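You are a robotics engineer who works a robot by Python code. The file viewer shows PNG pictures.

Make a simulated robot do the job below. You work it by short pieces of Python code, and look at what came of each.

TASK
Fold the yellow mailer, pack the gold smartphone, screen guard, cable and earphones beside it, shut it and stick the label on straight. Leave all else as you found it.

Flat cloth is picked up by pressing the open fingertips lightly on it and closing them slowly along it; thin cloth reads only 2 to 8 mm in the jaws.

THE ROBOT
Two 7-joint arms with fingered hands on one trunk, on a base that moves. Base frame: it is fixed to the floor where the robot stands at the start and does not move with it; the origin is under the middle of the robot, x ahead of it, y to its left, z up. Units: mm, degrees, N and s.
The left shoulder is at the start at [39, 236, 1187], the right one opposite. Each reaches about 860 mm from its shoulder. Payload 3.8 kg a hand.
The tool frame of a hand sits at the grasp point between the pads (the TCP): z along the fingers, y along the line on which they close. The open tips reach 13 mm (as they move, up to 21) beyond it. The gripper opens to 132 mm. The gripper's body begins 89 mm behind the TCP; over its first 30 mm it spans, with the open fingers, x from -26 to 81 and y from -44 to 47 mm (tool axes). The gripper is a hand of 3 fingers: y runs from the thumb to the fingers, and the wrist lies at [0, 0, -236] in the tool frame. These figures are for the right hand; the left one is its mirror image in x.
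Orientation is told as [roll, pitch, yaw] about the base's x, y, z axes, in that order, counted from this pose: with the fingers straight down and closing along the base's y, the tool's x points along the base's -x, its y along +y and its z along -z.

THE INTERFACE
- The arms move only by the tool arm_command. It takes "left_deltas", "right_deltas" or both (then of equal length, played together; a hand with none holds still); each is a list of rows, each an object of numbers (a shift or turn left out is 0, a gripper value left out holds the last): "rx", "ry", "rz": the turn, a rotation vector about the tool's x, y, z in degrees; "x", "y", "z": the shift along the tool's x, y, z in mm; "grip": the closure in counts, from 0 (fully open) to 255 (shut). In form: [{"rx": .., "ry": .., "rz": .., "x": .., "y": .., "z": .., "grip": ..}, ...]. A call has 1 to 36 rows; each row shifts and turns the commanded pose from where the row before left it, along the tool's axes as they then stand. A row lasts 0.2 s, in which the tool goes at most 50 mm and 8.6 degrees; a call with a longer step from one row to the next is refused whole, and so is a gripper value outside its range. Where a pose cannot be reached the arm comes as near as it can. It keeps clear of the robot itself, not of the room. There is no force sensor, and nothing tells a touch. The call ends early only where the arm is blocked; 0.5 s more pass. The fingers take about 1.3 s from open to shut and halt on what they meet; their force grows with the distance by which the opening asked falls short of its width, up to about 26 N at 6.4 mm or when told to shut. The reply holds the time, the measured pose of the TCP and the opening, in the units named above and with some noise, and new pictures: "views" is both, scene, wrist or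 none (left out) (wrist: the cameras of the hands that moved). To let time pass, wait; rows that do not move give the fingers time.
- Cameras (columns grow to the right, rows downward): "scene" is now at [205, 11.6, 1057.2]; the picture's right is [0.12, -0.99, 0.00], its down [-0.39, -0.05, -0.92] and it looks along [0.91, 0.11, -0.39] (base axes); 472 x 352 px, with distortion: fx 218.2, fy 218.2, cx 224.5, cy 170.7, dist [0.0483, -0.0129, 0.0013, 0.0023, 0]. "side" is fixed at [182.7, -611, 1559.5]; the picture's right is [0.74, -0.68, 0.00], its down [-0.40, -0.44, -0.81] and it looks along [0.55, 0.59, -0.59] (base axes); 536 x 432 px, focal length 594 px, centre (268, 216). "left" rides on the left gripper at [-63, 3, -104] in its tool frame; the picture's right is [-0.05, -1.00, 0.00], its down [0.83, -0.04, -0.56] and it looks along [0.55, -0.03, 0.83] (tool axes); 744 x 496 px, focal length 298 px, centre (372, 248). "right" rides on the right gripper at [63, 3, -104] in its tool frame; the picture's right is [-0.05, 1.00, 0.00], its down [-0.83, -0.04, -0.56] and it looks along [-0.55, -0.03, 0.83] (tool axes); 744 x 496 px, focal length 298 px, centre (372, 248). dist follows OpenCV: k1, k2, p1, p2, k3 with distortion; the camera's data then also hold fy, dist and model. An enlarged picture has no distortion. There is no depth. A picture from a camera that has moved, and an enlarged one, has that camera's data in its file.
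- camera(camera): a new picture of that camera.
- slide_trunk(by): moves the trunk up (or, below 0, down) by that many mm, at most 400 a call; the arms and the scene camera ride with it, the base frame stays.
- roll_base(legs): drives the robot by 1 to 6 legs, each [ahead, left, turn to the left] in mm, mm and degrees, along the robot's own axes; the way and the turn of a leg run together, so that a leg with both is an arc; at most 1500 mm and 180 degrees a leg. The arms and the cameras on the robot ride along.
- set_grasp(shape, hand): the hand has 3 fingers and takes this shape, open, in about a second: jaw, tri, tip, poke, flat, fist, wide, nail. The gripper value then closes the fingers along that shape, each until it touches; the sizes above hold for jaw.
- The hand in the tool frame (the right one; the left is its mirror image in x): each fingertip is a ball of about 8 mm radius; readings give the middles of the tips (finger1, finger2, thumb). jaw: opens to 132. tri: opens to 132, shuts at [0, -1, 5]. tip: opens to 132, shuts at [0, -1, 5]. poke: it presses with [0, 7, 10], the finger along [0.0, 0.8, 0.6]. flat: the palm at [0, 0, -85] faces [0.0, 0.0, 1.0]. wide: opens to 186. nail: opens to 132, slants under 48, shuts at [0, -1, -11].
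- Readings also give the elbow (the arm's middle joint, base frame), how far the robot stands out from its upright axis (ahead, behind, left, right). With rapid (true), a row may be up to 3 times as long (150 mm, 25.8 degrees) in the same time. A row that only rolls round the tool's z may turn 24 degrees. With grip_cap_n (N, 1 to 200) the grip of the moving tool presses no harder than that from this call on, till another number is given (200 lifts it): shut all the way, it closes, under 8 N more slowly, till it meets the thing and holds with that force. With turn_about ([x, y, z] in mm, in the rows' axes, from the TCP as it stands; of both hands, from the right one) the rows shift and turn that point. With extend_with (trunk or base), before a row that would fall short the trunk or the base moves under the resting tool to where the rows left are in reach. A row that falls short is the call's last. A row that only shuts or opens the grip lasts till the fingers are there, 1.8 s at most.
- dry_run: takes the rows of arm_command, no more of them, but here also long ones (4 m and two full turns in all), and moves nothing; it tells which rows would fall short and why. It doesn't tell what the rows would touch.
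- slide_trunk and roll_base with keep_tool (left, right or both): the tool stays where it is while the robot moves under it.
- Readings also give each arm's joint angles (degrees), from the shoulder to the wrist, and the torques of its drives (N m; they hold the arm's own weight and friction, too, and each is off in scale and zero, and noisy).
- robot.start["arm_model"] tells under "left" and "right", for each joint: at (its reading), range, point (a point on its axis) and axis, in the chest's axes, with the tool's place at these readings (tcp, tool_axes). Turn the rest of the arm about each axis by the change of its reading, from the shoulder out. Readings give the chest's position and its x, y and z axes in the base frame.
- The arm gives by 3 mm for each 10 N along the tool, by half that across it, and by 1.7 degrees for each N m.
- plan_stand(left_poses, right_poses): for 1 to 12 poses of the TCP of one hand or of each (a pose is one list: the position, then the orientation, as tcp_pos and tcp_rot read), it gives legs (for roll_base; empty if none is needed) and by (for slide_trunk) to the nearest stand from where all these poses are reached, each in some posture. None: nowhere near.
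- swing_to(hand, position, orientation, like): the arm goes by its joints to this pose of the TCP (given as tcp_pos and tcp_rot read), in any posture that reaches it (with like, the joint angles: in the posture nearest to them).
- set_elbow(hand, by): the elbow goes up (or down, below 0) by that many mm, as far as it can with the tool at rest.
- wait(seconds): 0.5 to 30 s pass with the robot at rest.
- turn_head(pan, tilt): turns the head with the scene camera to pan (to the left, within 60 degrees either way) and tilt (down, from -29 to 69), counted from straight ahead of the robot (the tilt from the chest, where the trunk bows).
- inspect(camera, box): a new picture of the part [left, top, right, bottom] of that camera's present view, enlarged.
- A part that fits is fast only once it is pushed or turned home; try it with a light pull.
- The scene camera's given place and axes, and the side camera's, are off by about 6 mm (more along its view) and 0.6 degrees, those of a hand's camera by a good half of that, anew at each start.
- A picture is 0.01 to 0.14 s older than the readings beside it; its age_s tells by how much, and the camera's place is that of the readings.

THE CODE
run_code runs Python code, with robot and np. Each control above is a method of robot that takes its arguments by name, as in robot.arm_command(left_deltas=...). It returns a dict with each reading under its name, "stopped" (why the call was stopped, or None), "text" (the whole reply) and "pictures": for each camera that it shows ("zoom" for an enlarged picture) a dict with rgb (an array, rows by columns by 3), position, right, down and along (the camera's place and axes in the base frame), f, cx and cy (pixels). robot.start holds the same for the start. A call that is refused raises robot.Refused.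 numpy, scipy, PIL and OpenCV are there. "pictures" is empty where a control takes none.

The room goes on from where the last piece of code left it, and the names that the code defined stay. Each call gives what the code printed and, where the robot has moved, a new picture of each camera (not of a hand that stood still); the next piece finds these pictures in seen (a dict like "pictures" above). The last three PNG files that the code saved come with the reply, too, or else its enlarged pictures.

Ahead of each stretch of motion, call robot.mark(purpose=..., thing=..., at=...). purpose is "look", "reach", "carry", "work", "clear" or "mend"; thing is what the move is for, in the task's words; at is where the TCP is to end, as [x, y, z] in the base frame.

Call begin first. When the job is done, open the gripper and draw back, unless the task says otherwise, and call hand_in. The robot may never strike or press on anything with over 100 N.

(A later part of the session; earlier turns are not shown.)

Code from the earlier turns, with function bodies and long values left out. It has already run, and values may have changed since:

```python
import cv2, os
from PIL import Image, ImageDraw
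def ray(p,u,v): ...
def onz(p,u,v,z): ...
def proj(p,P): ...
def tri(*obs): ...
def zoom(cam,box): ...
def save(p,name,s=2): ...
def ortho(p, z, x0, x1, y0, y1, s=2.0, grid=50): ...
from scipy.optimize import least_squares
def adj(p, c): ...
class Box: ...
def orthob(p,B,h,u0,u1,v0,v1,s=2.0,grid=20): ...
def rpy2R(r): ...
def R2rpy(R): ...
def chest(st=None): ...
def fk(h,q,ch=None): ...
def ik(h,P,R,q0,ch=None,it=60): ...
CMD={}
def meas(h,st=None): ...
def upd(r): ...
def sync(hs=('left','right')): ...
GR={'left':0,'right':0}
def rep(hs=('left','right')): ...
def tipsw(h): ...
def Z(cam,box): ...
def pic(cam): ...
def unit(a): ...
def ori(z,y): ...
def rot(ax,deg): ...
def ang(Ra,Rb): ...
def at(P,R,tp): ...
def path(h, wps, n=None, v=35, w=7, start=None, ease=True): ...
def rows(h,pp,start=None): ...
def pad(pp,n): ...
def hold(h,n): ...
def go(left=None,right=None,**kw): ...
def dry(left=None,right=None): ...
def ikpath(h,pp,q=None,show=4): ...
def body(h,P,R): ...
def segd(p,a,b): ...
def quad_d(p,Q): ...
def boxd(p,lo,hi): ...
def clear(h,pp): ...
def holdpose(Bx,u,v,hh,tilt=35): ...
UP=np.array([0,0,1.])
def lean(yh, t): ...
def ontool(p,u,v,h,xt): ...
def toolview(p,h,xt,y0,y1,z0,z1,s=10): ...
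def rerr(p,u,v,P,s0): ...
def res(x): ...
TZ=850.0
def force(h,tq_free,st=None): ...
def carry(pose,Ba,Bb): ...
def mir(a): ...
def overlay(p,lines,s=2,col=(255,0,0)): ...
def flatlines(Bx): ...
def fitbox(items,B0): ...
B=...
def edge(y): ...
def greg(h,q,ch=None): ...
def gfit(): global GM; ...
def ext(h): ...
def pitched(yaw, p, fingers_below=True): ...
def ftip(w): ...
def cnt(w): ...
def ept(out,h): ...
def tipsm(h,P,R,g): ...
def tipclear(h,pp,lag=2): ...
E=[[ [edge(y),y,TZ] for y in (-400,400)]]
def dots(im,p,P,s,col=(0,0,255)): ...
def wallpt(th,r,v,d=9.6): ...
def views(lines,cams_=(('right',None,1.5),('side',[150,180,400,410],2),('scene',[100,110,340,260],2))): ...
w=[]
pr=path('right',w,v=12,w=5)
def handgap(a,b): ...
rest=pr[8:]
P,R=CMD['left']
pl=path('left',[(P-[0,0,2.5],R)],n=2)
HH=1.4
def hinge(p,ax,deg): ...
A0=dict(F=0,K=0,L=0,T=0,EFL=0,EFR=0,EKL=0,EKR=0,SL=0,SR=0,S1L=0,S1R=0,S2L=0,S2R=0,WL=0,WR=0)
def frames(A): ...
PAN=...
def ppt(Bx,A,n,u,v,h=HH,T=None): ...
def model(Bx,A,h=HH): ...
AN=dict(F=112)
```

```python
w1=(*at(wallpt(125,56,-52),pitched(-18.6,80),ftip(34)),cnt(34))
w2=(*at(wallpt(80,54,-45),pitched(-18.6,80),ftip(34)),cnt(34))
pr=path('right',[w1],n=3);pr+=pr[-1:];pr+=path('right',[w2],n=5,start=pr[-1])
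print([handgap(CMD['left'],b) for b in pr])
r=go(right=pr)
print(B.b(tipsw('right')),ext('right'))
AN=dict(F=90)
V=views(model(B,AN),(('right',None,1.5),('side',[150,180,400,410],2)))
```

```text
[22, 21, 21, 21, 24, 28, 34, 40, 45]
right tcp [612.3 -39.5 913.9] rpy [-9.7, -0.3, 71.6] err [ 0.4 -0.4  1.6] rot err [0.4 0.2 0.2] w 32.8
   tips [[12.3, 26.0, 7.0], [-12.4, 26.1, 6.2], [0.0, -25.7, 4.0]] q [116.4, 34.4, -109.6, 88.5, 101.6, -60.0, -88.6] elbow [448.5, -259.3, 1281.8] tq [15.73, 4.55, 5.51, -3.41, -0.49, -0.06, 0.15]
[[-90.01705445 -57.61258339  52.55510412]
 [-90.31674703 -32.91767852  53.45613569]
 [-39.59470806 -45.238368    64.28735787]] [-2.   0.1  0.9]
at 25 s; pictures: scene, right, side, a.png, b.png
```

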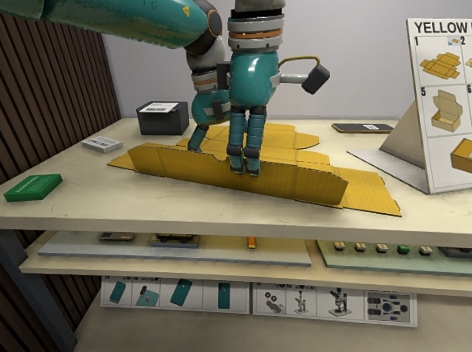

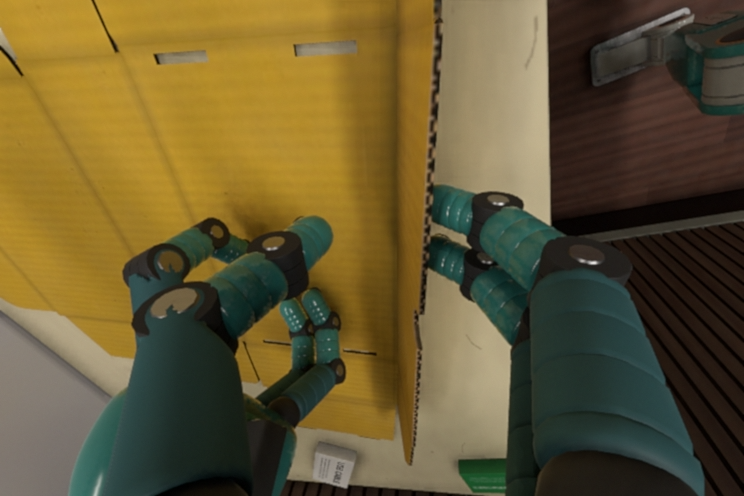

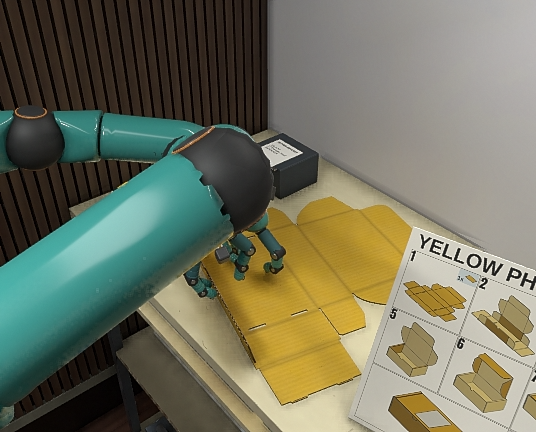

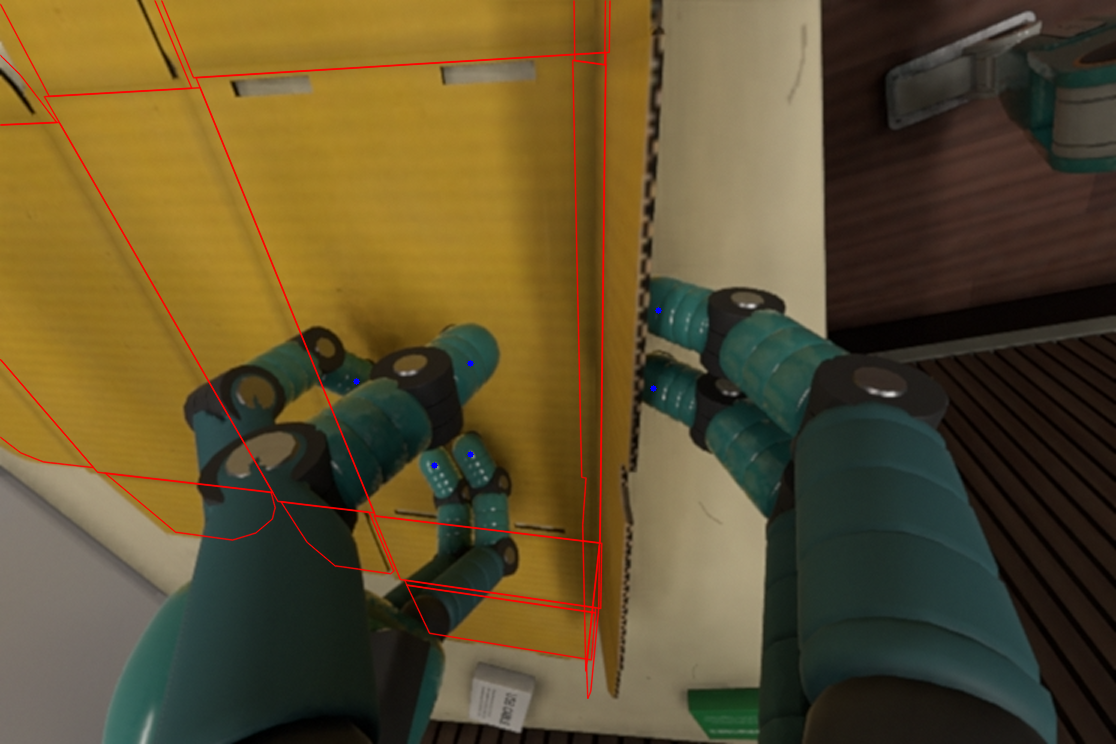

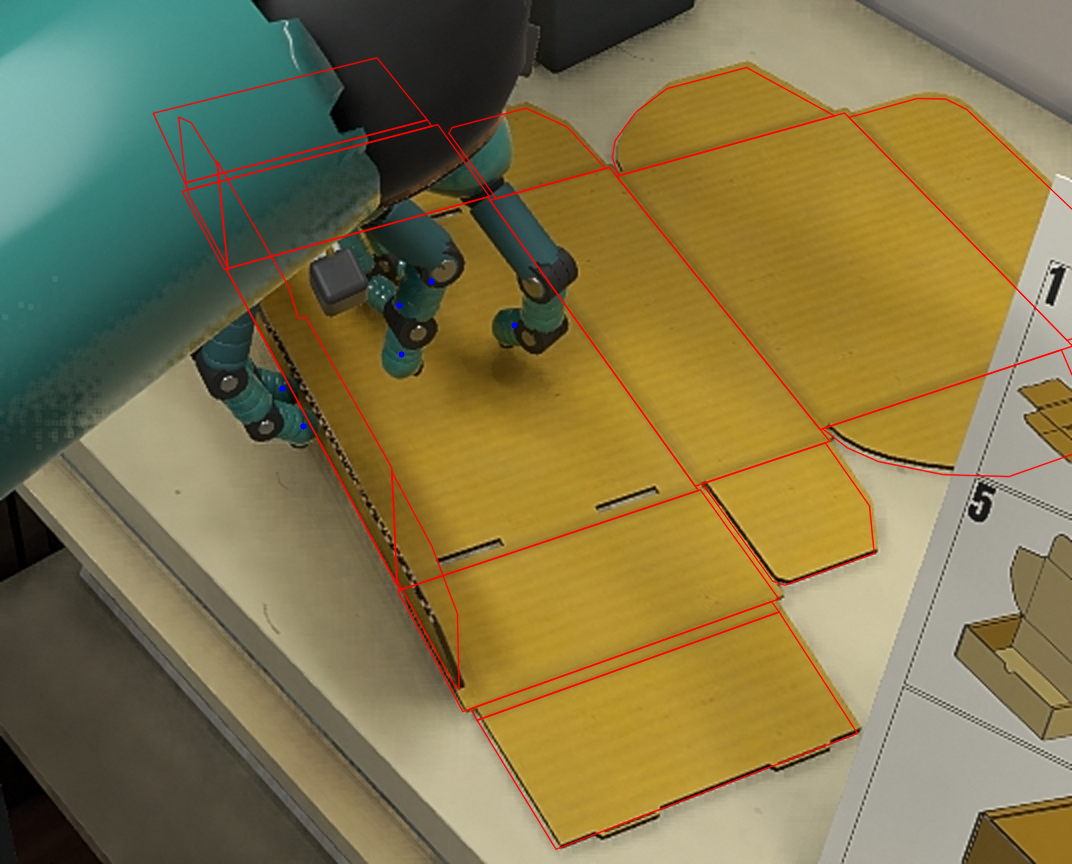

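```python
def fitang(items,A,keys,Bx=None,fitB=False):
    Bx=Bx or B
    def f(x):
        A2={**A,**dict(zip(keys,x))};T=frames(A2);r=[]
        Bq=Box(*x[-3:],TZ) if fitB else Bx
        for p,u,v,(n,a,b,*h) in items: r+=list(rerr(p,u,v,ppt(Bq,A2,n,a,b,h[0] if h else HH,T),0.8))
        return r
    x0=[A.get(k,0) for k in keys]+([Bx.o[0],Bx.o[1],Bx.yaw] if fitB else [])
    s=least_squares(f,x0);print(dict(zip(keys+['x','y','yaw'],np.round(s.x,1))),np.round(s.fun,1))
    A2={**A,**dict(zip(keys,s.x))}
    return (A2,Box(*s.x[-3:],TZ)) if fitB else A2
w=(wallpt(62,50,-35,0),pitched(-18.6,62),cnt(34))
robot.mark(purpose='reach',thing='yellow mailer front wall',at=list(w[0]))
r=go(right=path('right',[w],n=5))
print(B.b(tipsw('right')),ext('right'))
AN=dict(F=62)
V=views(model(B,AN),(('right',None,1.5),('side',[150,180,400,410],2),('scene',[100,110,380,260],2)))
```

```text
right tcp [588.4 -19.9 895.9] rpy [-28.1, 0.0, 71.2] err [0.2 0.6 0.3] rot err [-0.  -0.1 -0.2] w 33.2
   tips [[12.2, 25.3, 6.0], [-12.3, 25.1, 4.6], [0.0, -25.7, 4.0]] q [123.8, 25.3, -118.1, 102.3, 78.6, -58.1, -54.7] elbow [438.5, -205.8, 1305.4] tq [15.32, 5.53, 4.58, -2.85, -0.3, -0.41, 0.16]
[[-114.0395623   -46.44596834   28.69063821]
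 [-114.41731338  -21.94411974   30.0198182 ]
 [ -69.94111913  -34.43527517   54.47649788]] [-0.5  0.4 -1. ]
at 26 s; pictures: scene, right, side, a.png, b.png, c.png
```

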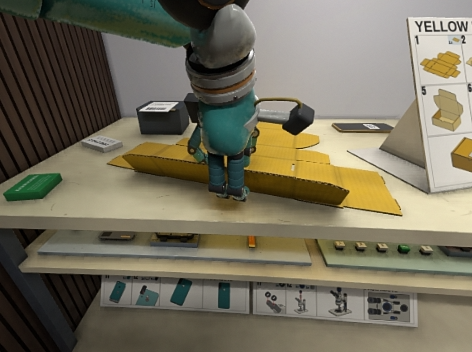

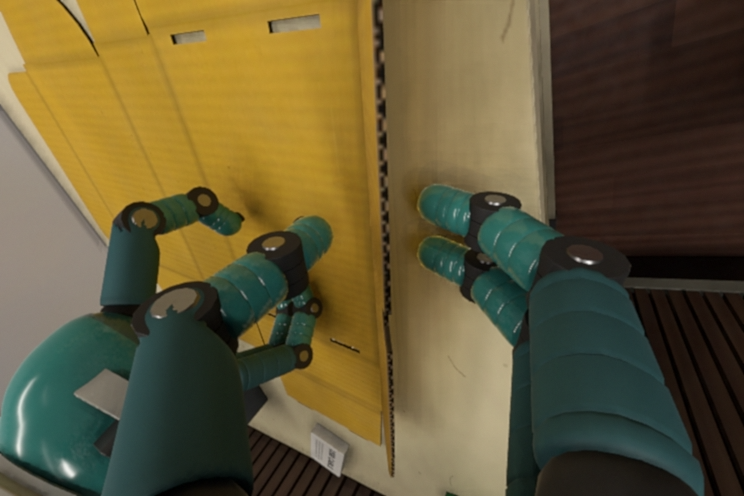

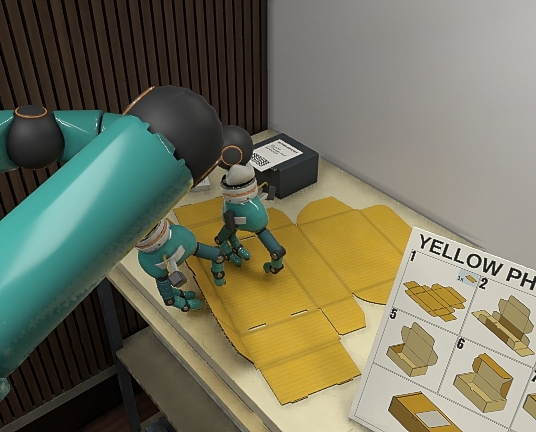

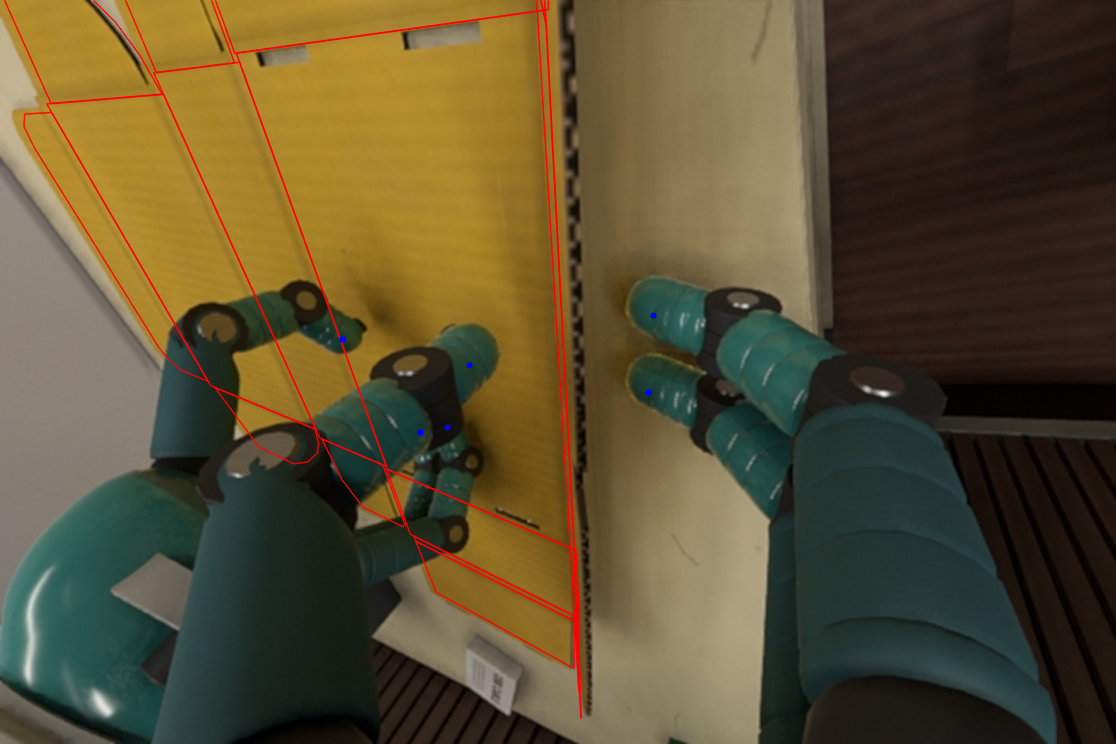

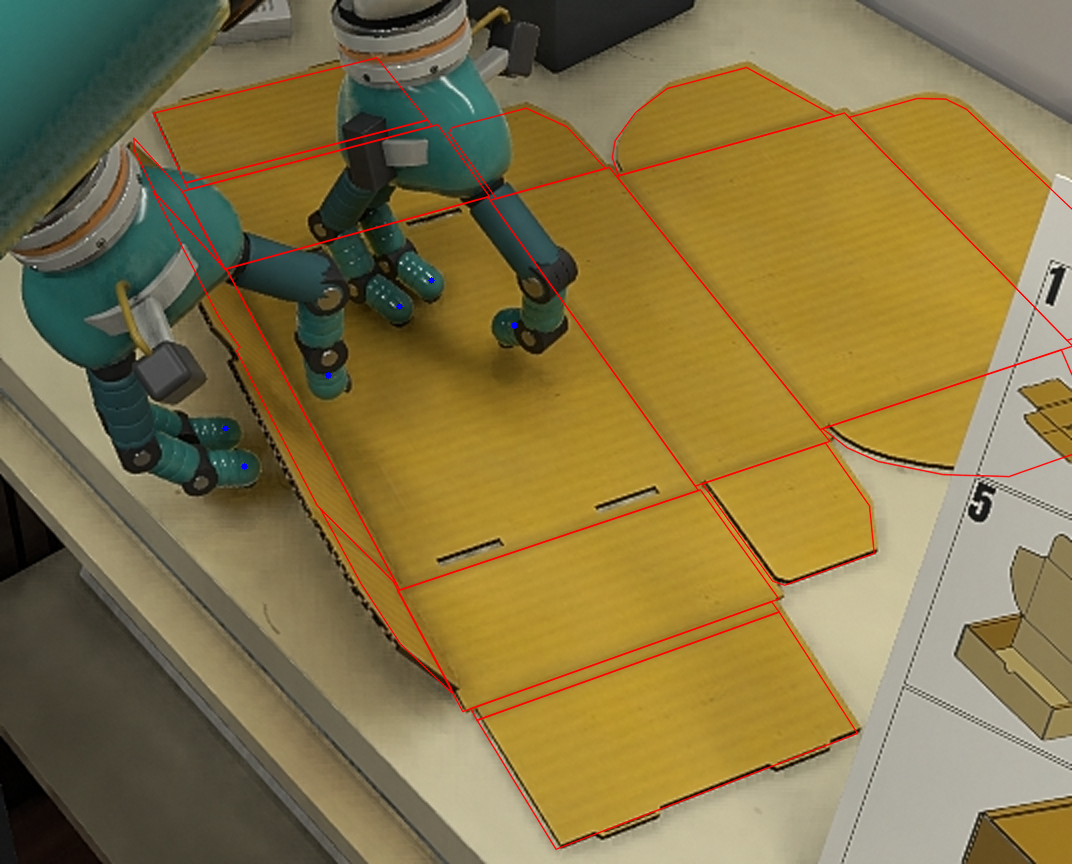

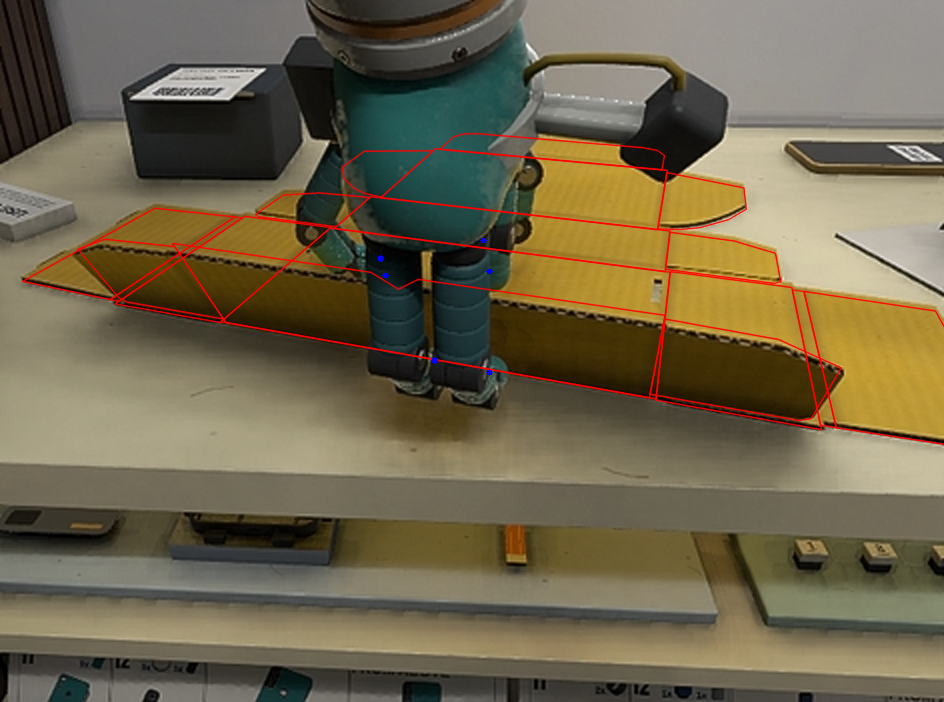

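```python
B.set(B.o[0]+0.5,B.o[1],B.yaw,TZ)
B2=Box(603,-10,-3,TZ)
def dirz(Bx,yaw,p):
    a,p=np.radians(yaw),np.radians(p);return Bx.R@np.array([np.cos(a)*np.cos(p),np.sin(a)*np.cos(p),-np.sin(p)])
def lidpose(Bx,th,r_,v,yaw,p,roll,op,d=9.6):
    t=np.radians(th);P=Bx.w([71+r_*np.cos(t)+d*np.sin(t),v,HH+r_*np.sin(t)-d*np.cos(t)])
    z=dirz(Bx,yaw,p);R=ori(z,-UP);R=R@rot([0,0,1],roll)
    return (*at(P,R,ftip(op)),cnt(op))
LP=[(9,140,135,-55,22,0,70),(30,142,132,-70,20,25,65),(60,145,132,-88,20,58,55),(90,145,134,-97,25,85,50),(110,145,136,-97,30,100,48),(128,143,140,-95,36,112,48),(145,140,144,-93,43,122,48),(160,138,146,-92,48,128,48)]
LW=[lidpose(B2,*a) for a in LP]
for a,w in zip(LP,LW): print(a[0],np.round(B2.R.T@w[1][:,1],2),np.round(B2.b(tipsm('left',*w))).tolist())
pl0=path('left',[(CMD['left'][0]+[0,15,60],CMD['left'][1]),(LW[0][0]+[-25,40,40],LW[0][1]),LW[0]])
q=ikpath('left',pl0)
pl1=path('left',LW[1:],start=LW[0]);q2=ikpath('left',pl1,q,3);clear('left',pl0+pl1)
dry(left=pl0+pl1)
```

```text
9 [-0.21  0.31 -0.93] [[221.0, 142.0, 14.0], [201.0, 128.0, 14.0], [229.0, 109.0, 95.0]]
30 [ 0.29  0.44 -0.85] [[210.0, 134.0, 69.0], [188.0, 130.0, 59.0], [175.0, 97.0, 134.0]]
60 [ 0.84  0.21 -0.5 ] [[158.0, 129.0, 132.0], [145.0, 135.0, 113.0], [91.0, 118.0, 158.0]]
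90 [ 0.99 -0.08 -0.08] [[81.0, 129.0, 157.0], [80.0, 139.0, 136.0], [14.0, 141.0, 152.0]]
110 [ 0.97 -0.21  0.15] [[28.0, 130.0, 151.0], [33.0, 142.0, 131.0], [-32.0, 150.0, 132.0]]
128 [ 0.9 -0.3  0.3] [[-15.0, 134.0, 129.0], [-4.0, 146.0, 111.0], [-68.0, 160.0, 101.0]]
145 [ 0.83 -0.41  0.39] [[-45.0, 137.0, 97.0], [-31.0, 151.0, 82.0], [-92.0, 171.0, 65.0]]
160 [ 0.77 -0.48  0.41] [[-63.0, 139.0, 64.0], [-48.0, 153.0, 51.0], [-106.0, 178.0, 32.0]]
0 [ 93.  21. -76.  43. -84.  74. -43.] 0.0 0.0 elbow [ 461.  221. 1144.]
4 [ 89.  40. -72.  65. -79.  63. -37.] 0.0 0.0 elbow [ 449.  330. 1157.]
8 [ 73.  50. -56.  65. -65.  47. -54.] 0.0 0.0 elbow [ 406.  405. 1104.]
12 [ 67.  38. -43.  47. -54.  44. -74.] 0.0 0.0 elbow [ 410.  362. 1053.]
13 [ 69.  33. -43.  39. -54.  45. -79.] 0.0 0.0 elbow [ 420.  332. 1049.]
0 [ 69.  33. -42.  38. -54.  48. -83.] 0.0 0.0 elbow [ 421.  331. 1051.]
3 [ 71.  32. -39.  34. -53.  57. -98.] 0.0 0.0 elbow [ 427.  326. 1061.]
6 [  74.   32.  -37.   30.  -53.   68. -115.] 0.0 0.0 elbow [ 435.  319. 1077.]
9 [  76.   32.  -35.   27.  -54.   79. -133.] 0.0 0.0 elbow [ 439.  319. 1089.]
12 [  76.   34.  -32.   31.  -57.   88. -149.] 0.0 0.0 elbow [ 436.  332. 1092.]
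15 [  69.   39.  -26.   49.  -63.   91. -159.] 0.0 0.0 elbow [ 415.  366. 1070.]
18 [  58.   41.  -18.   69.  -70.   93. -166.] 0.0 0.0 elbow [ 381.  398. 1035.]
21 [  47.   43.  -11.   89.  -79.   93. -170.] 0.0 3.4 elbow [335. 422. 996.]
24 [  40.   46.  -14.  100.  -86.   90. -170.] 0.0 11.2 elbow [303. 445. 987.]
25 [  39.   49.  -17.  103.  -87.   87. -170.] 0.0 13.8 elbow [294. 455. 990.]
left clear {'card': 281, 'printer': 21, 'table': 48, 'wall': 106}
left hand would fall short: row 33, 34, 35, 36 (row 33: joint 7 at its end (1 is at the shoulder); short by 16.0 mm and 5.0 degrees; another posture of the arm reaches the last pose; with extend_with the robot looks for a place from which the rows are in reach)
left fingertips at the last pose, as now bent (base frame): [[548.0, 144.0, 926.0], [563.0, 157.0, 913.0], [509.0, 184.0, 894.0]]
at 26 s; pictures: scene, side
```

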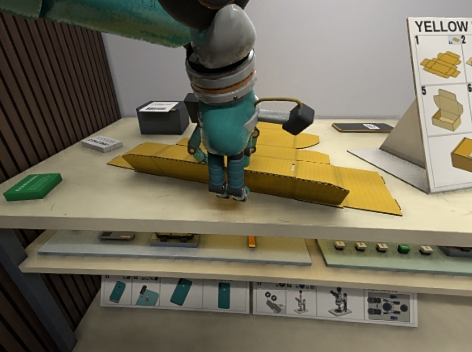

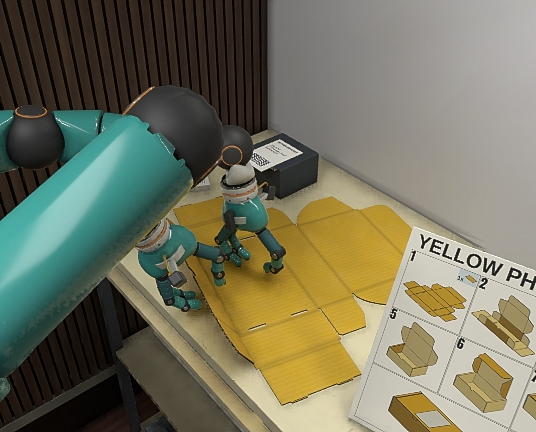

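```python
def digit(tip,alpha):
    # tip (y,z) with y>0 outward; gives mcp,pip,dip,tip
    a=np.radians(alpha);tip=np.array(tip,float);dip=tip-23*np.array([np.sin(a),np.cos(a)]);m=np.array([30.,-89])
    d=np.linalg.norm(dip-m);d2=min(d,83.5);e=(dip-m)/d;al=(49.6**2-34**2+d2*d2)/(2*d2);pp=np.sqrt(max(0,49.6**2-al*al))
    return np.array([m,m+e*al+np.array([e[1],-e[0]])*pp,dip,tip])
def digits(h,P,R,g,nail=False):
    w=132*(1-g/255);out=[]
    for xx,s in((12,1),(-12,1),(0,-1)):
        if h=='left': xx=-xx
        J=digit((8.5+w/2,-11),-70) if nail else digit((8.5+w/2,4.5),np.interp(w,[0,100,132,186],[-3,-3,6,25]))
        out.append(np.array([[xx,s*y,z] for y,z in J])@R.T+P)
    return out
def dsph(h,P,R,g,nail=False):
    S=[]
    for k,J in enumerate(digits(h,P,R,g,nail)):
        for i,(r_,n) in enumerate(((10.5,5),(9.5,4),(8.2,3))):
            for t in np.arange(n)/n: S.append((J[i]+(J[i+1]-J[i])*t,r_,'f1 f2 th'.split()[k]+' '+'prox mid dist'.split()[i]))
        S.append((J[3],8,'f1 f2 th'.split()[k]+' tip'))
    return S+[(c,r_,'cam' if r_==20 else 'body') for c,r_ in body(h,P,R)]
def polyd(p,poly):
    poly=np.array(poly,float);a=poly;b=np.roll(poly,-1,0);q=p[:2]
    t=np.clip(((q-a)*(b-a)).sum(1)/((b-a)**2).sum(1),0,1);d=np.linalg.norm(q-a-t[:,None]*(b-a),axis=1).min()
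    ins=cv2.pointPolygonTest(poly.astype(np.float32),(float(q[0]),float(q[1])),False)>=0
    return np.hypot(0 if ins else d,max(0,abs(p[2]-HH)-HH))
def gaps(h,pose,Bx,A,lim=8,nail=False):
    T=frames(A);out={}
    S=dsph(h,*pose,nail=nail)
    for n,pl in PAN.items():
        Ti=np.linalg.inv(T[n]);best=min((polyd((Ti@np.r_[Bx.b(c),1])[:3],pl)-r_,nm) for c,r_,nm in S)
        if best[0]<lim: out[n]=(round(best[0]),best[1])
    tb=min((c[2]-TZ-r_,nm) for c,r_,nm in S if c[0]+r_>edge(c[1])) if any(c[0]+r_>edge(c[1]) for c,r_,nm in S) else (99,'')
    if tb[0]<lim: out['table']=(round(tb[0]),tb[1])
    return out
p=Z('side',[160,215,260,300]);Image.fromarray(overlay(p,digits('right',*CMD['right'],GR['right'])+digits('left',*meas('left'),GR['left'],True),2)).save('a.png')
def ttip(w): return np.array([0,-9-w/2,4.])
def lidpose(Bx,th,r_,v,yaw,p,roll,op,d=9.6):
    t=np.radians(th);P=Bx.w([71+r_*np.cos(t)+d*np.sin(t),v,HH+r_*np.sin(t)-d*np.cos(t)])
    z=dirz(Bx,yaw,p);R=ori(z,UP)@rot([0,0,1],roll)
    return (*at(P,R,ttip(op)),cnt(op))
LP=[(9,145,132,-55,18,0,70),(30,145,132,-72,15,25,65),(60,145,132,-88,15,58,55),(90,145,134,-97,20,90,50),(110,145,136,-100,28,112,45),(128,143,138,-100,38,135,42),(145,140,140,-98,52,155,42),(160,138,140,-95,65,170,42)]
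LW=[lidpose(B2,*a) for a in LP]
for a,w in zip(LP,LW): print(a[0],gaps('left',w,B2,dict(F=57,K=a[0])))
pl0=path('left',[(CMD['left'][0]+[0,15,60],CMD['left'][1]),(LW[0][0]+[-25,40,40],LW[0][1]),LW[0]])
q=ikpath('left',pl0)
pl1=path('left',LW[1:],start=LW[0]);q2=ikpath('left',pl1,q,3);clear('left',pl0+pl1)
dry(left=pl0+pl1)
```

```text
9 {'WL': (-9, 'th mid'), 'table': (7, 'th mid')}
30 {'WL': (-8, 'th mid')}
60 {'WL': (-3, 'th dist')}
90 {'WL': (0, 'th tip')}
110 {'WL': (0, 'th tip')}
128 {'WL': (0, 'th tip')}
145 {'WL': (0, 'th tip')}
160 {'WL': (0, 'th tip')}
0 [ 93.  21. -76.  43. -84.  74. -43.] 0.0 0.0 elbow [ 460.  221. 1143.]
4 [ 97.  30. -80.  59. -85.  71. -43.] 0.0 0.0 elbow [ 462.  267. 1179.]
8 [ 98.  40. -85.  78. -98.  61. -49.] 0.0 0.0 elbow [ 453.  318. 1200.]
12 [  97.   50.  -89.   92. -115.   50.  -58.] 0.0 0.0 elbow [ 435.  368. 1207.]
16 [  89.   58.  -87.   97. -133.   35.  -75.] 0.0 0.0 elbow [ 409.  417. 1185.]
20 [  79.   61.  -79.   91. -129.   15. -112.] 0.0 0.0 elbow [ 386.  444. 1148.]
24 [  95.   56. -112.   74. -126.  -21. -122.] 0.0 0.0 elbow [ 414.  408. 1197.]
28 [  93.   46. -119.   51. -134.  -43. -121.] 0.0 0.0 elbow [ 438.  362. 1168.]
30 [  89.   34. -120.   35. -133.  -46. -118.] 0.0 0.0 elbow [ 449.  311. 1122.]
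0 [  89.   34. -120.   33. -134.  -49. -120.] 0.0 0.0 elbow [ 449.  310. 1121.]
3 [  88.   32. -122.   24. -137.  -61. -126.] 0.0 0.0 elbow [ 449.  300. 1112.]
6 [  88.   30. -123.   18. -139.  -72. -135.] 3.2 0.3 elbow [ 450.  292. 1110.]
7 [  88.   31. -123.   18. -140.  -75. -140.] 3.3 0.3 elbow [ 450.  294. 1112.]
9 [  88.   29. -124.   12. -141.  -83. -149.] 0.7 0.2 elbow [ 450.  289. 1107.]
12 [  92.   36. -122.   25. -147.  -86. -169.] 0.0 0.0 elbow [ 451.  315. 1143.]
15 [  93.   46. -109.   42. -162.  -82. -170.] 11.7 17.9 elbow [ 438.  362. 1170.]
16 [  93.   48. -107.   45. -162.  -82. -170.] 24.9 24.8 elbow [ 434.  371. 1176.]
17 [  93.   50. -106.   48. -162.  -83. -170.] 38.3 31.6 elbow [ 431.  378. 1180.]
18 [  94.   51. -105.   49. -162.  -84. -170.] 52.1 38.1 elbow [ 428.  383. 1184.]
19 [  94.   52. -104.   51. -162.  -86. -170.] 66.4 44.6 elbow [ 427.  386. 1187.]
20 [  94.   52. -104.   51. -162.  -87. -170.] 80.7 50.9 elbow [ 426.  388. 1189.]
21 [  94.   52. -104.   51. -162.  -90. -170.] 94.6 57.0 elbow [ 426.  387. 1191.]
22 [  95.   52. -104.   50. -162.  -92. -170.] 108.0 62.6 elbow [ 428.  384. 1194.]
23 [  96.   51. -105.   50. -162.  -94. -170.] 120.8 68.0 elbow [ 430.  379. 1197.]
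24 [  97.   50. -106.   49. -162.  -96. -170.] 133.0 73.4 elbow [ 433.  374. 1199.]
25 [  98.   49. -107.   48. -162.  -98. -170.] 144.7 78.4 elbow [ 435.  368. 1203.]
26 [ 100.   48. -110.   47. -162. -100. -170.] 155.8 82.3 elbow [ 439.  357. 1210.]
27 [ 102.   46. -112.   47. -162. -101. -170.] 165.8 86.3 elbow [ 442.  348. 1218.]
28 [ 104.   45. -115.   47. -162. -101. -170.] 175.4 90.1 elbow [ 444.  339. 1225.]
29 [ 106.   44. -117.   47. -162. -101. -170.] 184.7 93.7 elbow [ 446.  330. 1233.]
30 [ 108.   42. -120.   47. -162. -102. -170.] 192.3 96.2 elbow [ 449.  317. 1239.]
31 [ 110.   40. -123.   47. -162. -101. -170.] 198.8 98.5 elbow [ 451.  304. 1246.]
32 [ 112.   38. -126.   48. -162. -100. -170.] 204.5 100.7 elbow [ 452.  292. 1253.]
33 [ 113.   36. -128.   50. -162.  -99. -170.] 209.5 102.7 elbow [ 452.  281. 1259.]
left clear {'card': 282, 'printer': 45, 'table': 43, 'wall': 98}
left hand would fall short: row 21, 22, 23, 26, 27, 28, 29, 30, 31, 32, 33, 34, 35, 36 (row 21: the arm is stretched; short by 7.0 mm and 6.0 degrees; another posture of the arm reaches the last pose; with extend_with the robot looks for a place from which the rows are in reach)
left fingertips at the last pose, as now bent (base frame): [[566.0, 195.0, 895.0], [542.0, 194.0, 897.0], [557.0, 138.0, 923.0]]
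at 26 s; pictures: scene, side, a.png
```

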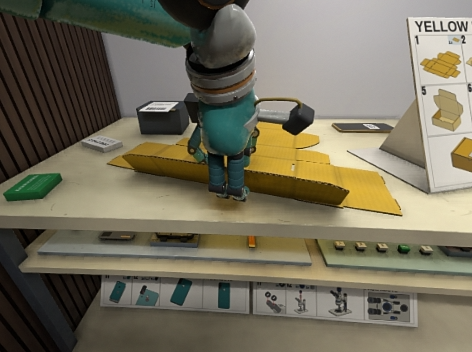

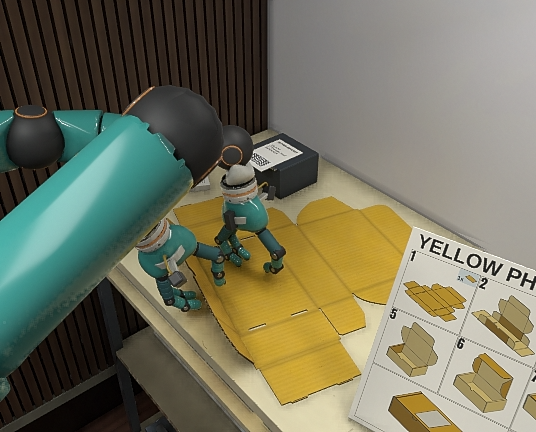

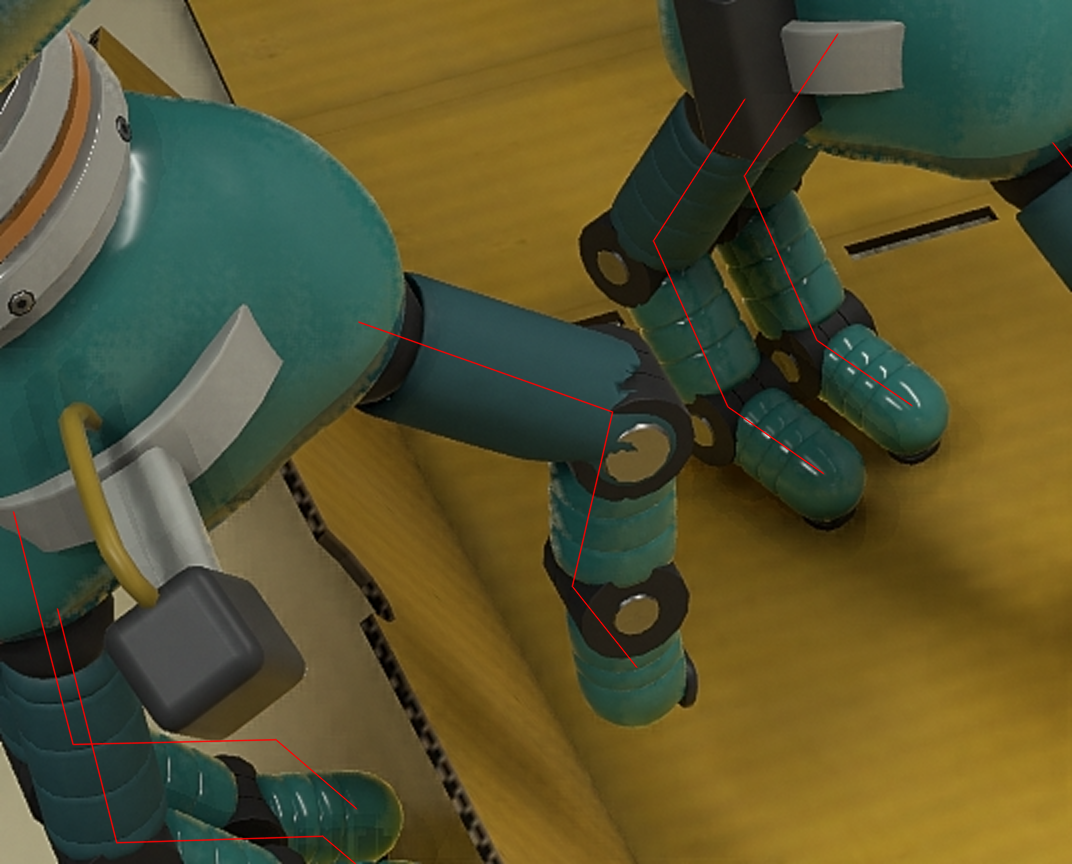

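```python
sgn=np.sign((p['position']-CMD['right'][0])@CMD['right'][1][:,0])
for n,(a,b,xt) in {'dip':(637,612,9.5),'pip':(640,450,10.5),'ball':(630,675,0)}.items(): print(n,np.round(ontool(p,a/2,b/2,'right',xt*sgn),1))
p2=Z('side',[165,270,235,326]);save(p2,'a.png',1.5)
def digits(h,P,R,g,nail=False):
    w=132*(1-g/255);out=[]
    for xx,s in((12,1),(-12,1),(0,-1)):
        if h=='left': xx=-xx
        J=digit((8.5+w/2,-11),-70) if nail else digit((8.5+w/2,4.5),np.interp(w,[0,60,100,132,186],[-28,-28,-18,3,25]))
        out.append(np.array([[xx,s*y,z] for y,z in J])@R.T+P)
    return out
print(digit((25.5,4.5),-28))
Image.fromarray(overlay(p2,digits('right',*CMD['right'],GR['right']),1.5)).save('a.png')
B2=Box(594,-12,-3,TZ)
LP=[(9,142,134,-55,33,0,60),(30,140,132,-65,28,22,58),(60,140,132,-78,25,55,55),(90,140,134,-90,25,88,50),(110,140,136,-95,30,112,45),(128,140,138,-97,38,135,42),(145,140,140,-97,52,155,42),(160,138,140,-95,65,170,42)]
LW=[lidpose(B2,*a) for a in LP]
for a,w in zip(LP,LW): print(a[0],gaps('left',w,B2,dict(F=57,K=a[0])))
P,R=CMD['left']
PRE=(LW[0][0]+B2.R@[-22,32,22],LW[0][1],cnt(60))
wl=[(P+[0,12,55],rot(UP,12)@R,0),(np.array([735,110,950.]),ori(dirz(B2,-60,70),rot(UP,165)[:,0]),cnt(100)),(np.array([755,165,935.]),ori(dirz(B2,-55,50),rot(UP,250)[:,0]),cnt(70)),PRE]
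pl0=path('left',wl,w=7.6);print(len(pl0))
q=ikpath('left',pl0)
pl1=path('left',LW,start=PRE);q2=ikpath('left',pl1,q,3);clear('left',pl0+pl1)
dry(left=pl0+pl1)
```

```text
dip [  9.5 -32.9 -13.9]
pip [ 10.5 -50.4 -42.5]
ball [  0.  -23.7   5.8]
[[ 30.         -89.        ]
 [ 53.33425876 -45.23160537]
 [ 36.29784594 -15.80779464]
 [ 25.5          4.5       ]]
9 {'WL': (-9, 'th mid'), 'table': (6, 'th tip')}
30 {'WL': (-8, 'th mid')}
60 {'WL': (0, 'th tip')}
90 {'WL': (0, 'th tip')}
110 {'WL': (0, 'th tip')}
128 {'WL': (0, 'th tip')}
145 {'WL': (0, 'th tip')}
160 {'WL': (0, 'th tip')}
33
0 [ 92.  20. -76.  42. -85.  72. -40.] 0.0 0.0 elbow [ 459.  217. 1137.]
4 [ 96.  27. -79.  53. -82.  72. -21.] 0.0 0.0 elbow [ 463.  251. 1171.]
8 [ 97.  37. -79.  59. -78.  70.   1.] 0.0 0.0 elbow [ 457.  303. 1188.]
12 [ 95.  45. -79.  62. -75.  67.  25.] 0.0 0.0 elbow [ 445.  345. 1193.]
16 [ 90.  50. -76.  63. -68.  61.  45.] 0.0 0.0 elbow [ 430.  380. 1179.]
20 [ 85.  55. -74.  67. -65.  52.  70.] 0.0 0.0 elbow [ 413.  410. 1166.]
24 [ 81.  55. -72.  66. -59.  46.  90.] 0.0 0.0 elbow [ 408.  415. 1150.]
28 [ 79.  51. -71.  59. -50.  43. 103.] 0.0 0.0 elbow [ 413.  402. 1129.]
32 [ 79.  48. -72.  55. -42.  37. 114.] 0.0 0.0 elbow [ 420.  385. 1118.]
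0 [ 79.  42. -72.  48. -41.  38. 112.] 0.0 0.0 elbow [ 431.  357. 1108.]
3 [ 79.  38. -69.  41. -39.  43.  99.] 0.0 0.0 elbow [ 436.  336. 1099.]
6 [ 78.  42. -65.  49. -40.  47.  85.] 0.0 0.0 elbow [ 429.  362. 1106.]
9 [ 76.  46. -60.  54. -40.  52.  70.] 0.0 0.0 elbow [ 419.  382. 1107.]
12 [ 74.  50. -56.  60. -41.  58.  53.] 0.0 0.0 elbow [ 408.  403. 1108.]
15 [ 70.  52. -52.  66. -42.  63.  35.] 0.0 0.0 elbow [ 395.  421. 1102.]
18 [ 67.  55. -49.  71. -42.  69.  16.] 0.0 0.0 elbow [ 381.  438. 1099.]
21 [ 65.  58. -48.  77. -44.  71.  -1.] 0.0 0.0 elbow [ 368.  453. 1100.]
24 [ 63.  61. -49.  83. -48.  72. -18.] 0.0 0.0 elbow [ 356.  466. 1104.]
27 [ 63.  64. -50.  89. -54.  70. -31.] 0.0 0.0 elbow [ 347.  477. 1111.]
30 [ 66.  67. -54.  96. -62.  69. -37.] 0.0 0.0 elbow [ 345.  482. 1127.]
33 [ 69.  67. -60. 101. -71.  68. -40.] 0.0 0.0 elbow [ 351.  480. 1139.]
35 [ 72.  67. -63. 105. -78.  67. -40.] 0.0 0.0 elbow [ 356.  476. 1146.]
left clear {'card': 279, 'printer': 50, 'table': 62, 'wall': 110}
every row is in reach
left fingertips at the last pose, as now bent (base frame): [[557.0, 193.0, 895.0], [533.0, 192.0, 898.0], [548.0, 136.0, 923.0]]
at 26 s; pictures: scene, side, a.png
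```

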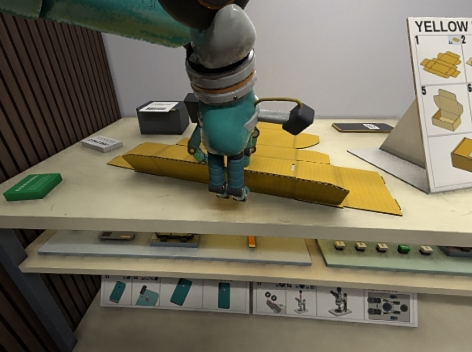

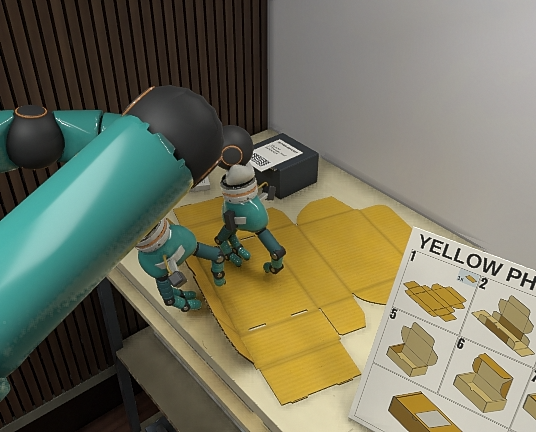

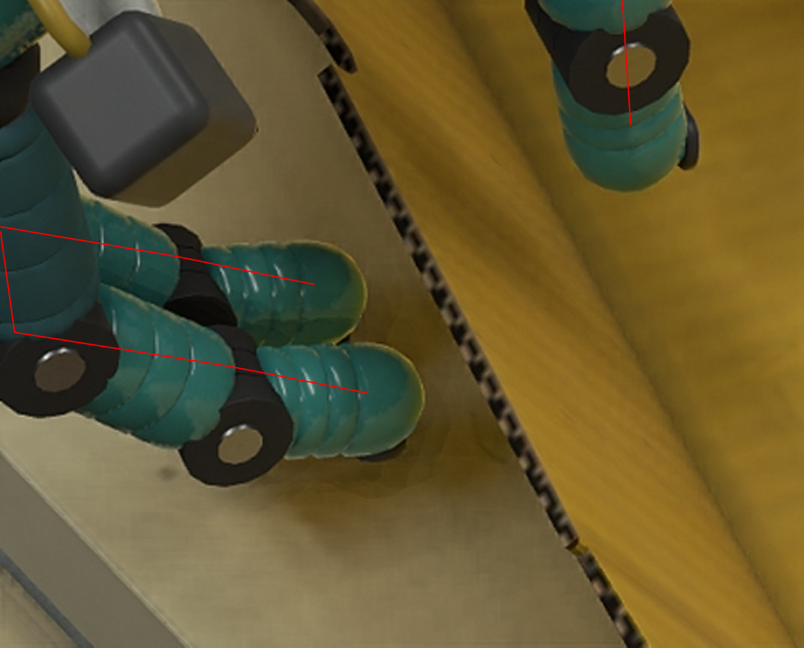

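```python
G0=(wallpt(58,50,-35,0),pitched(-18.6,60))
def tiltfront(pose,Bx,deg,u=341):
    a=Bx.w([u,0,0]);Rt=rot(Bx.R[:,1],deg);return (a+Rt@(pose[0]-a),Rt@pose[1])
wps=[]
for t,s in [(.3,0.03),(.6,.2),(.85,.6),(1,1)]:
    o=B.o+(B2.o-B.o)*t;Bt=Box(o[0],o[1],B.yaw+(B2.yaw-B.yaw)*s,TZ)
    print(np.round(Bt.w([[251,164,0],[272,104,0],[335,95,0],[122,180,0],[65,-261,0],[-66,261,0]])[:,:2]).tolist())
    wps.append((*tiltfront(carry(G0,B,Bt),Bt,[0.5,1,2.5,6][len(wps)]),255))
GL=(*tiltfront(carry(G0,B,B2),B2,10),255);wps.append(GL)
pr0=path('right',[(*G0,255)],n=3)
pr=path('right',wps,v=12,w=2.5,start=pr0[-1]);print(len(pr),GL[0],R2rpy(GL[1]))
ikpath('right',pr);dry(right=pr0+pr)
PRE=(*at(B2.w([186,188,13]),LW[0][1],ttip(60)),cnt(60))
print(gaps('left',PRE,B2,dict(F=57),30))
```

```text
[[950.0, 62.0], [952.0, -1.0], [1009.0, -29.0], [833.0, 117.0], [642.0, -284.0], [679.0, 253.0]]
[[918.0, 77.0], [922.0, 14.0], [980.0, -12.0], [798.0, 127.0], [625.0, -283.0], [638.0, 255.0]]
[[882.0, 109.0], [893.0, 46.0], [954.0, 27.0], [758.0, 145.0], [631.0, -281.0], [585.0, 255.0]]
[[853.0, 139.0], [871.0, 78.0], [934.0, 65.0], [725.0, 161.0], [645.0, -276.0], [542.0, 252.0]]
15 [509.07162719 -42.59712469 969.37945356] [-2.00000032e+01  8.00611362e-03  8.69545951e+01]
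0 [ 119.   27. -113.  105.   73.  -65.  -52.] 0.0 0.0 elbow [ 449. -216. 1285.]
4 [ 112.   31. -103.  114.   67.  -77.  -51.] 0.0 0.0 elbow [ 457. -246. 1254.]
8 [ 111.   37. -100.  124.   66.  -77.  -56.] 0.0 0.0 elbow [ 452. -282. 1261.]
12 [113.  44. -94. 125.  74. -75. -69.] 0.0 0.0 elbow [ 440. -316. 1280.]
14 [114.  46. -92. 123.  79. -75. -73.] 0.0 0.0 elbow [ 436. -322. 1286.]
every row is in reach
right fingertips at the last pose, as now bent (base frame): [[487.0, -53.0, 955.0], [487.0, -29.0, 956.0], [535.0, -43.0, 975.0]]
{'WL': (21, 'th tip'), 'table': (5, 'th tip')}
at 26 s; pictures: scene, side
```

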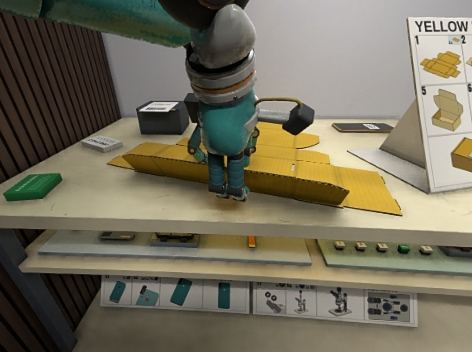

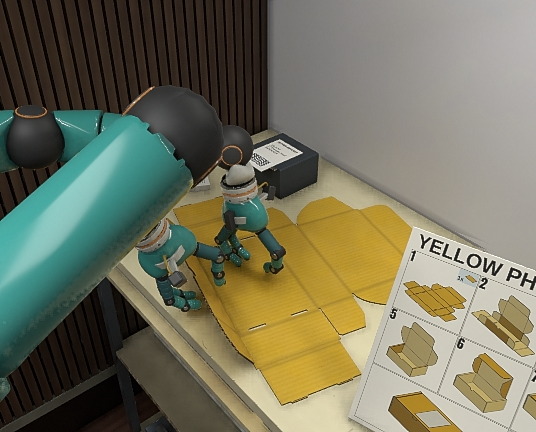

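```python
pr0=[(p_,r_,255) for p_,r_,g in pr0]
P,R=CMD['left']
pl=hold('left',2)+path('left',[(P+[0,18,62],rot(UP,10)@R)],n=4)
robot.mark(purpose='reach',thing='yellow mailer front wall',at=list(G0[0]))
r=go(left=pl,right=pr0,grip_cap_n=18)
upd(robot.set_grasp(shape='jaw',hand='left'));GR['left']=0
rep()
```

```text
left tcp [711.   15.9 909.8] rpy [-12.0, -0.1, 18.2] err [ 0.8  0.9 -0.4] rot err [ 0.  -0.1 -0.1] w 42.7
   tips [[-12.2, 30.7, -11.5], [12.0, 30.7, -10.8], [-0.4, -32.4, -12.1]] q [95.1, 26.4, -74.8, 51.5, -85.5, 75.3, -28.5] elbow [464.5, 246.7, 1162.1] tq [18.34, 6.75, 6.58, 0.66, 0.01, -0.14, 0.19]
right tcp [585.6 -18.8 895. ] rpy [-30.0, -0.1, 71.4] err [-0.2  0.8  1.1] rot err [ 0.1 -0.   0. ] w 0.0
   tips [[12.7, 7.6, 6.3], [-12.5, 8.5, 5.0], [-0.5, -6.6, 3.9]] q [124.2, 24.4, -118.6, 103.7, 75.9, -59.0, -51.4] elbow [440.5, -197.4, 1303.1] tq [14.24, 4.65, 4.6, -2.04, -0.35, -0.36, 0.16]
left tcp [711.1  16.1 909.5] rpy [-12.0, 0.0, 18.2] err [ 0.9  1.1 -0.7] rot err [ 0.  -0.  -0.1] w 131.4
   tips [[-11.5, 72.9, 5.8], [12.0, 73.6, 4.4], [0.1, -74.9, 5.4]] q [95.0, 26.4, -74.8, 51.4, -85.5, 75.3, -28.5] elbow [464.5, 246.7, 1162.1] tq [18.43, 5.82, 6.53, 0.43, 0.04, -0.11, 0.16]
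right tcp [585.4 -18.7 894.8] rpy [-29.9, -0.1, 71.4] err [-0.4  0.9  0.9] rot err [0.1 0.1 0. ] w 0.0
   tips [[12.7, 7.6, 6.3], [-12.5, 8.5, 5.0], [-0.5, -6.6, 3.9]] q [124.1, 24.3, -118.6, 103.7, 76.0, -59.0, -51.3] elbow [440.5, -197.4, 1303.1] tq [14.23, 4.82, 4.71, -2.2, -0.24, -0.26, 0.08]
at 29 s; pictures: scene, right, left, side
```

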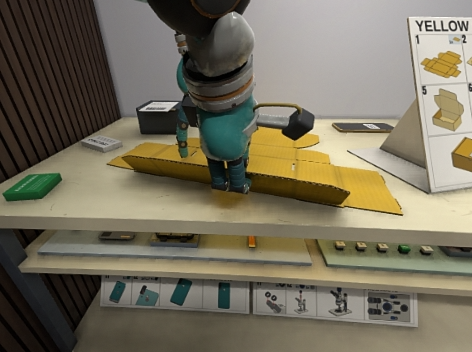

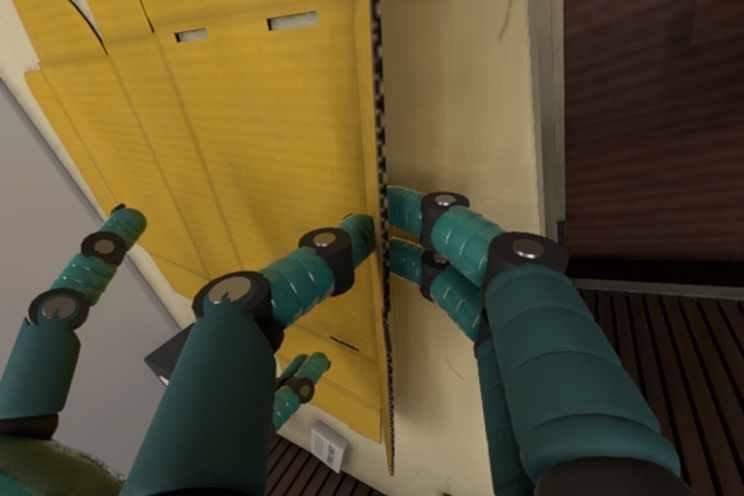

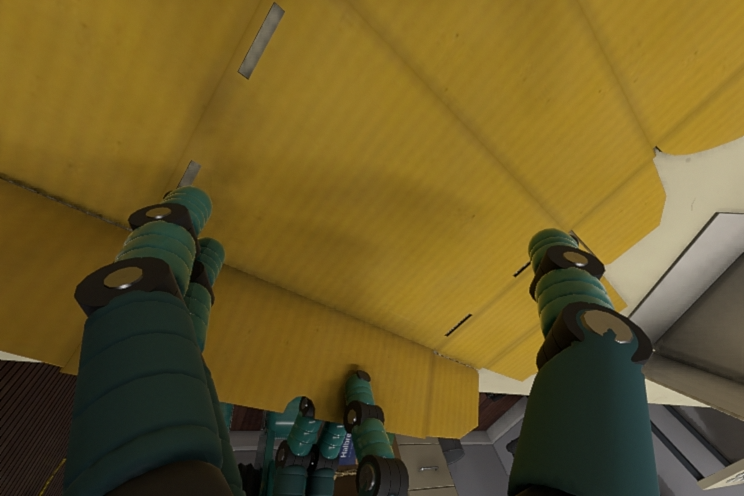

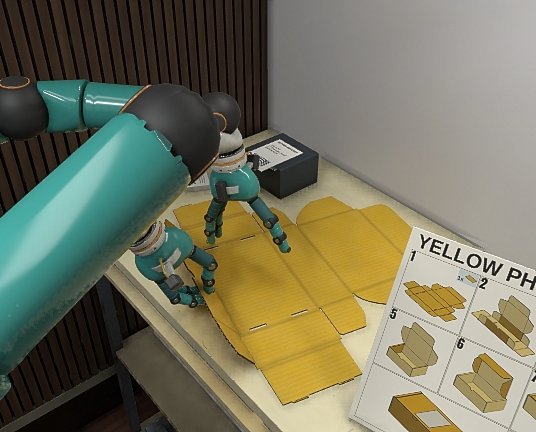

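```python
import copy
def boxfrom(pose,ref,Bref):
    Bx=copy.copy(Bref);D=pose[1]@ref[1].T;Bx.R=D@Bref.R;Bx.o=pose[0]+D@(Bref.o-ref[0]);return Bx
wl=[(np.array([722,70,965.]),rot(UP,60)@CMD['left'][1],cnt(100)),(np.array([742,125,975.]),ori(dirz(B2,-60,68),rot(UP,175)[:,0]),cnt(70)),(np.array([772,178,945.]),ori(dirz(B2,-55,48),rot(UP,260)[:,0]),cnt(60)),PRE]
pl=path('left',wl,w=7.9);print(len(pl))
prr=pad(hold('right',2)+pr,len(pl))
for i in range(0,len(pl),2):
    Bx=boxfrom(prr[i],G0,B)
    print(i,gaps('left',pl[i],Bx,dict(F=57),30),round(min(boxd(c,[860,120,850],[1005,243,931])-r_ for c,r_,n in dsph('left',*pl[i]))),handgap(pl[i],prr[i]))
dry(left=pl,right=prr)
```

```text
31
0 {} 125 84
2 {} 134 92
4 {} 146 114
6 {} 138 142
8 {} 111 167
10 {} 89 211
12 {} 78 259
14 {} 69 273
16 {} 64 280
18 {} 61 290
20 {} 62 296
22 {} 63 295
24 {} 63 290
26 {} 53 286
28 {'table': (17, 'th tip')} 40 282
30 {'WL': (22, 'th tip'), 'table': (5, 'th tip')} 30 279
every row is in reach
left fingertips at the last pose, as now bent (base frame): [[813.0, 107.0, 956.0], [833.0, 120.0, 957.0], [780.0, 182.0, 833.0]]
right fingertips at the last pose, as now bent (base frame): [[503.0, -54.0, 961.0], [504.0, -30.0, 962.0], [516.0, -42.0, 968.0]]
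at 29 s; pictures: scene, side
```

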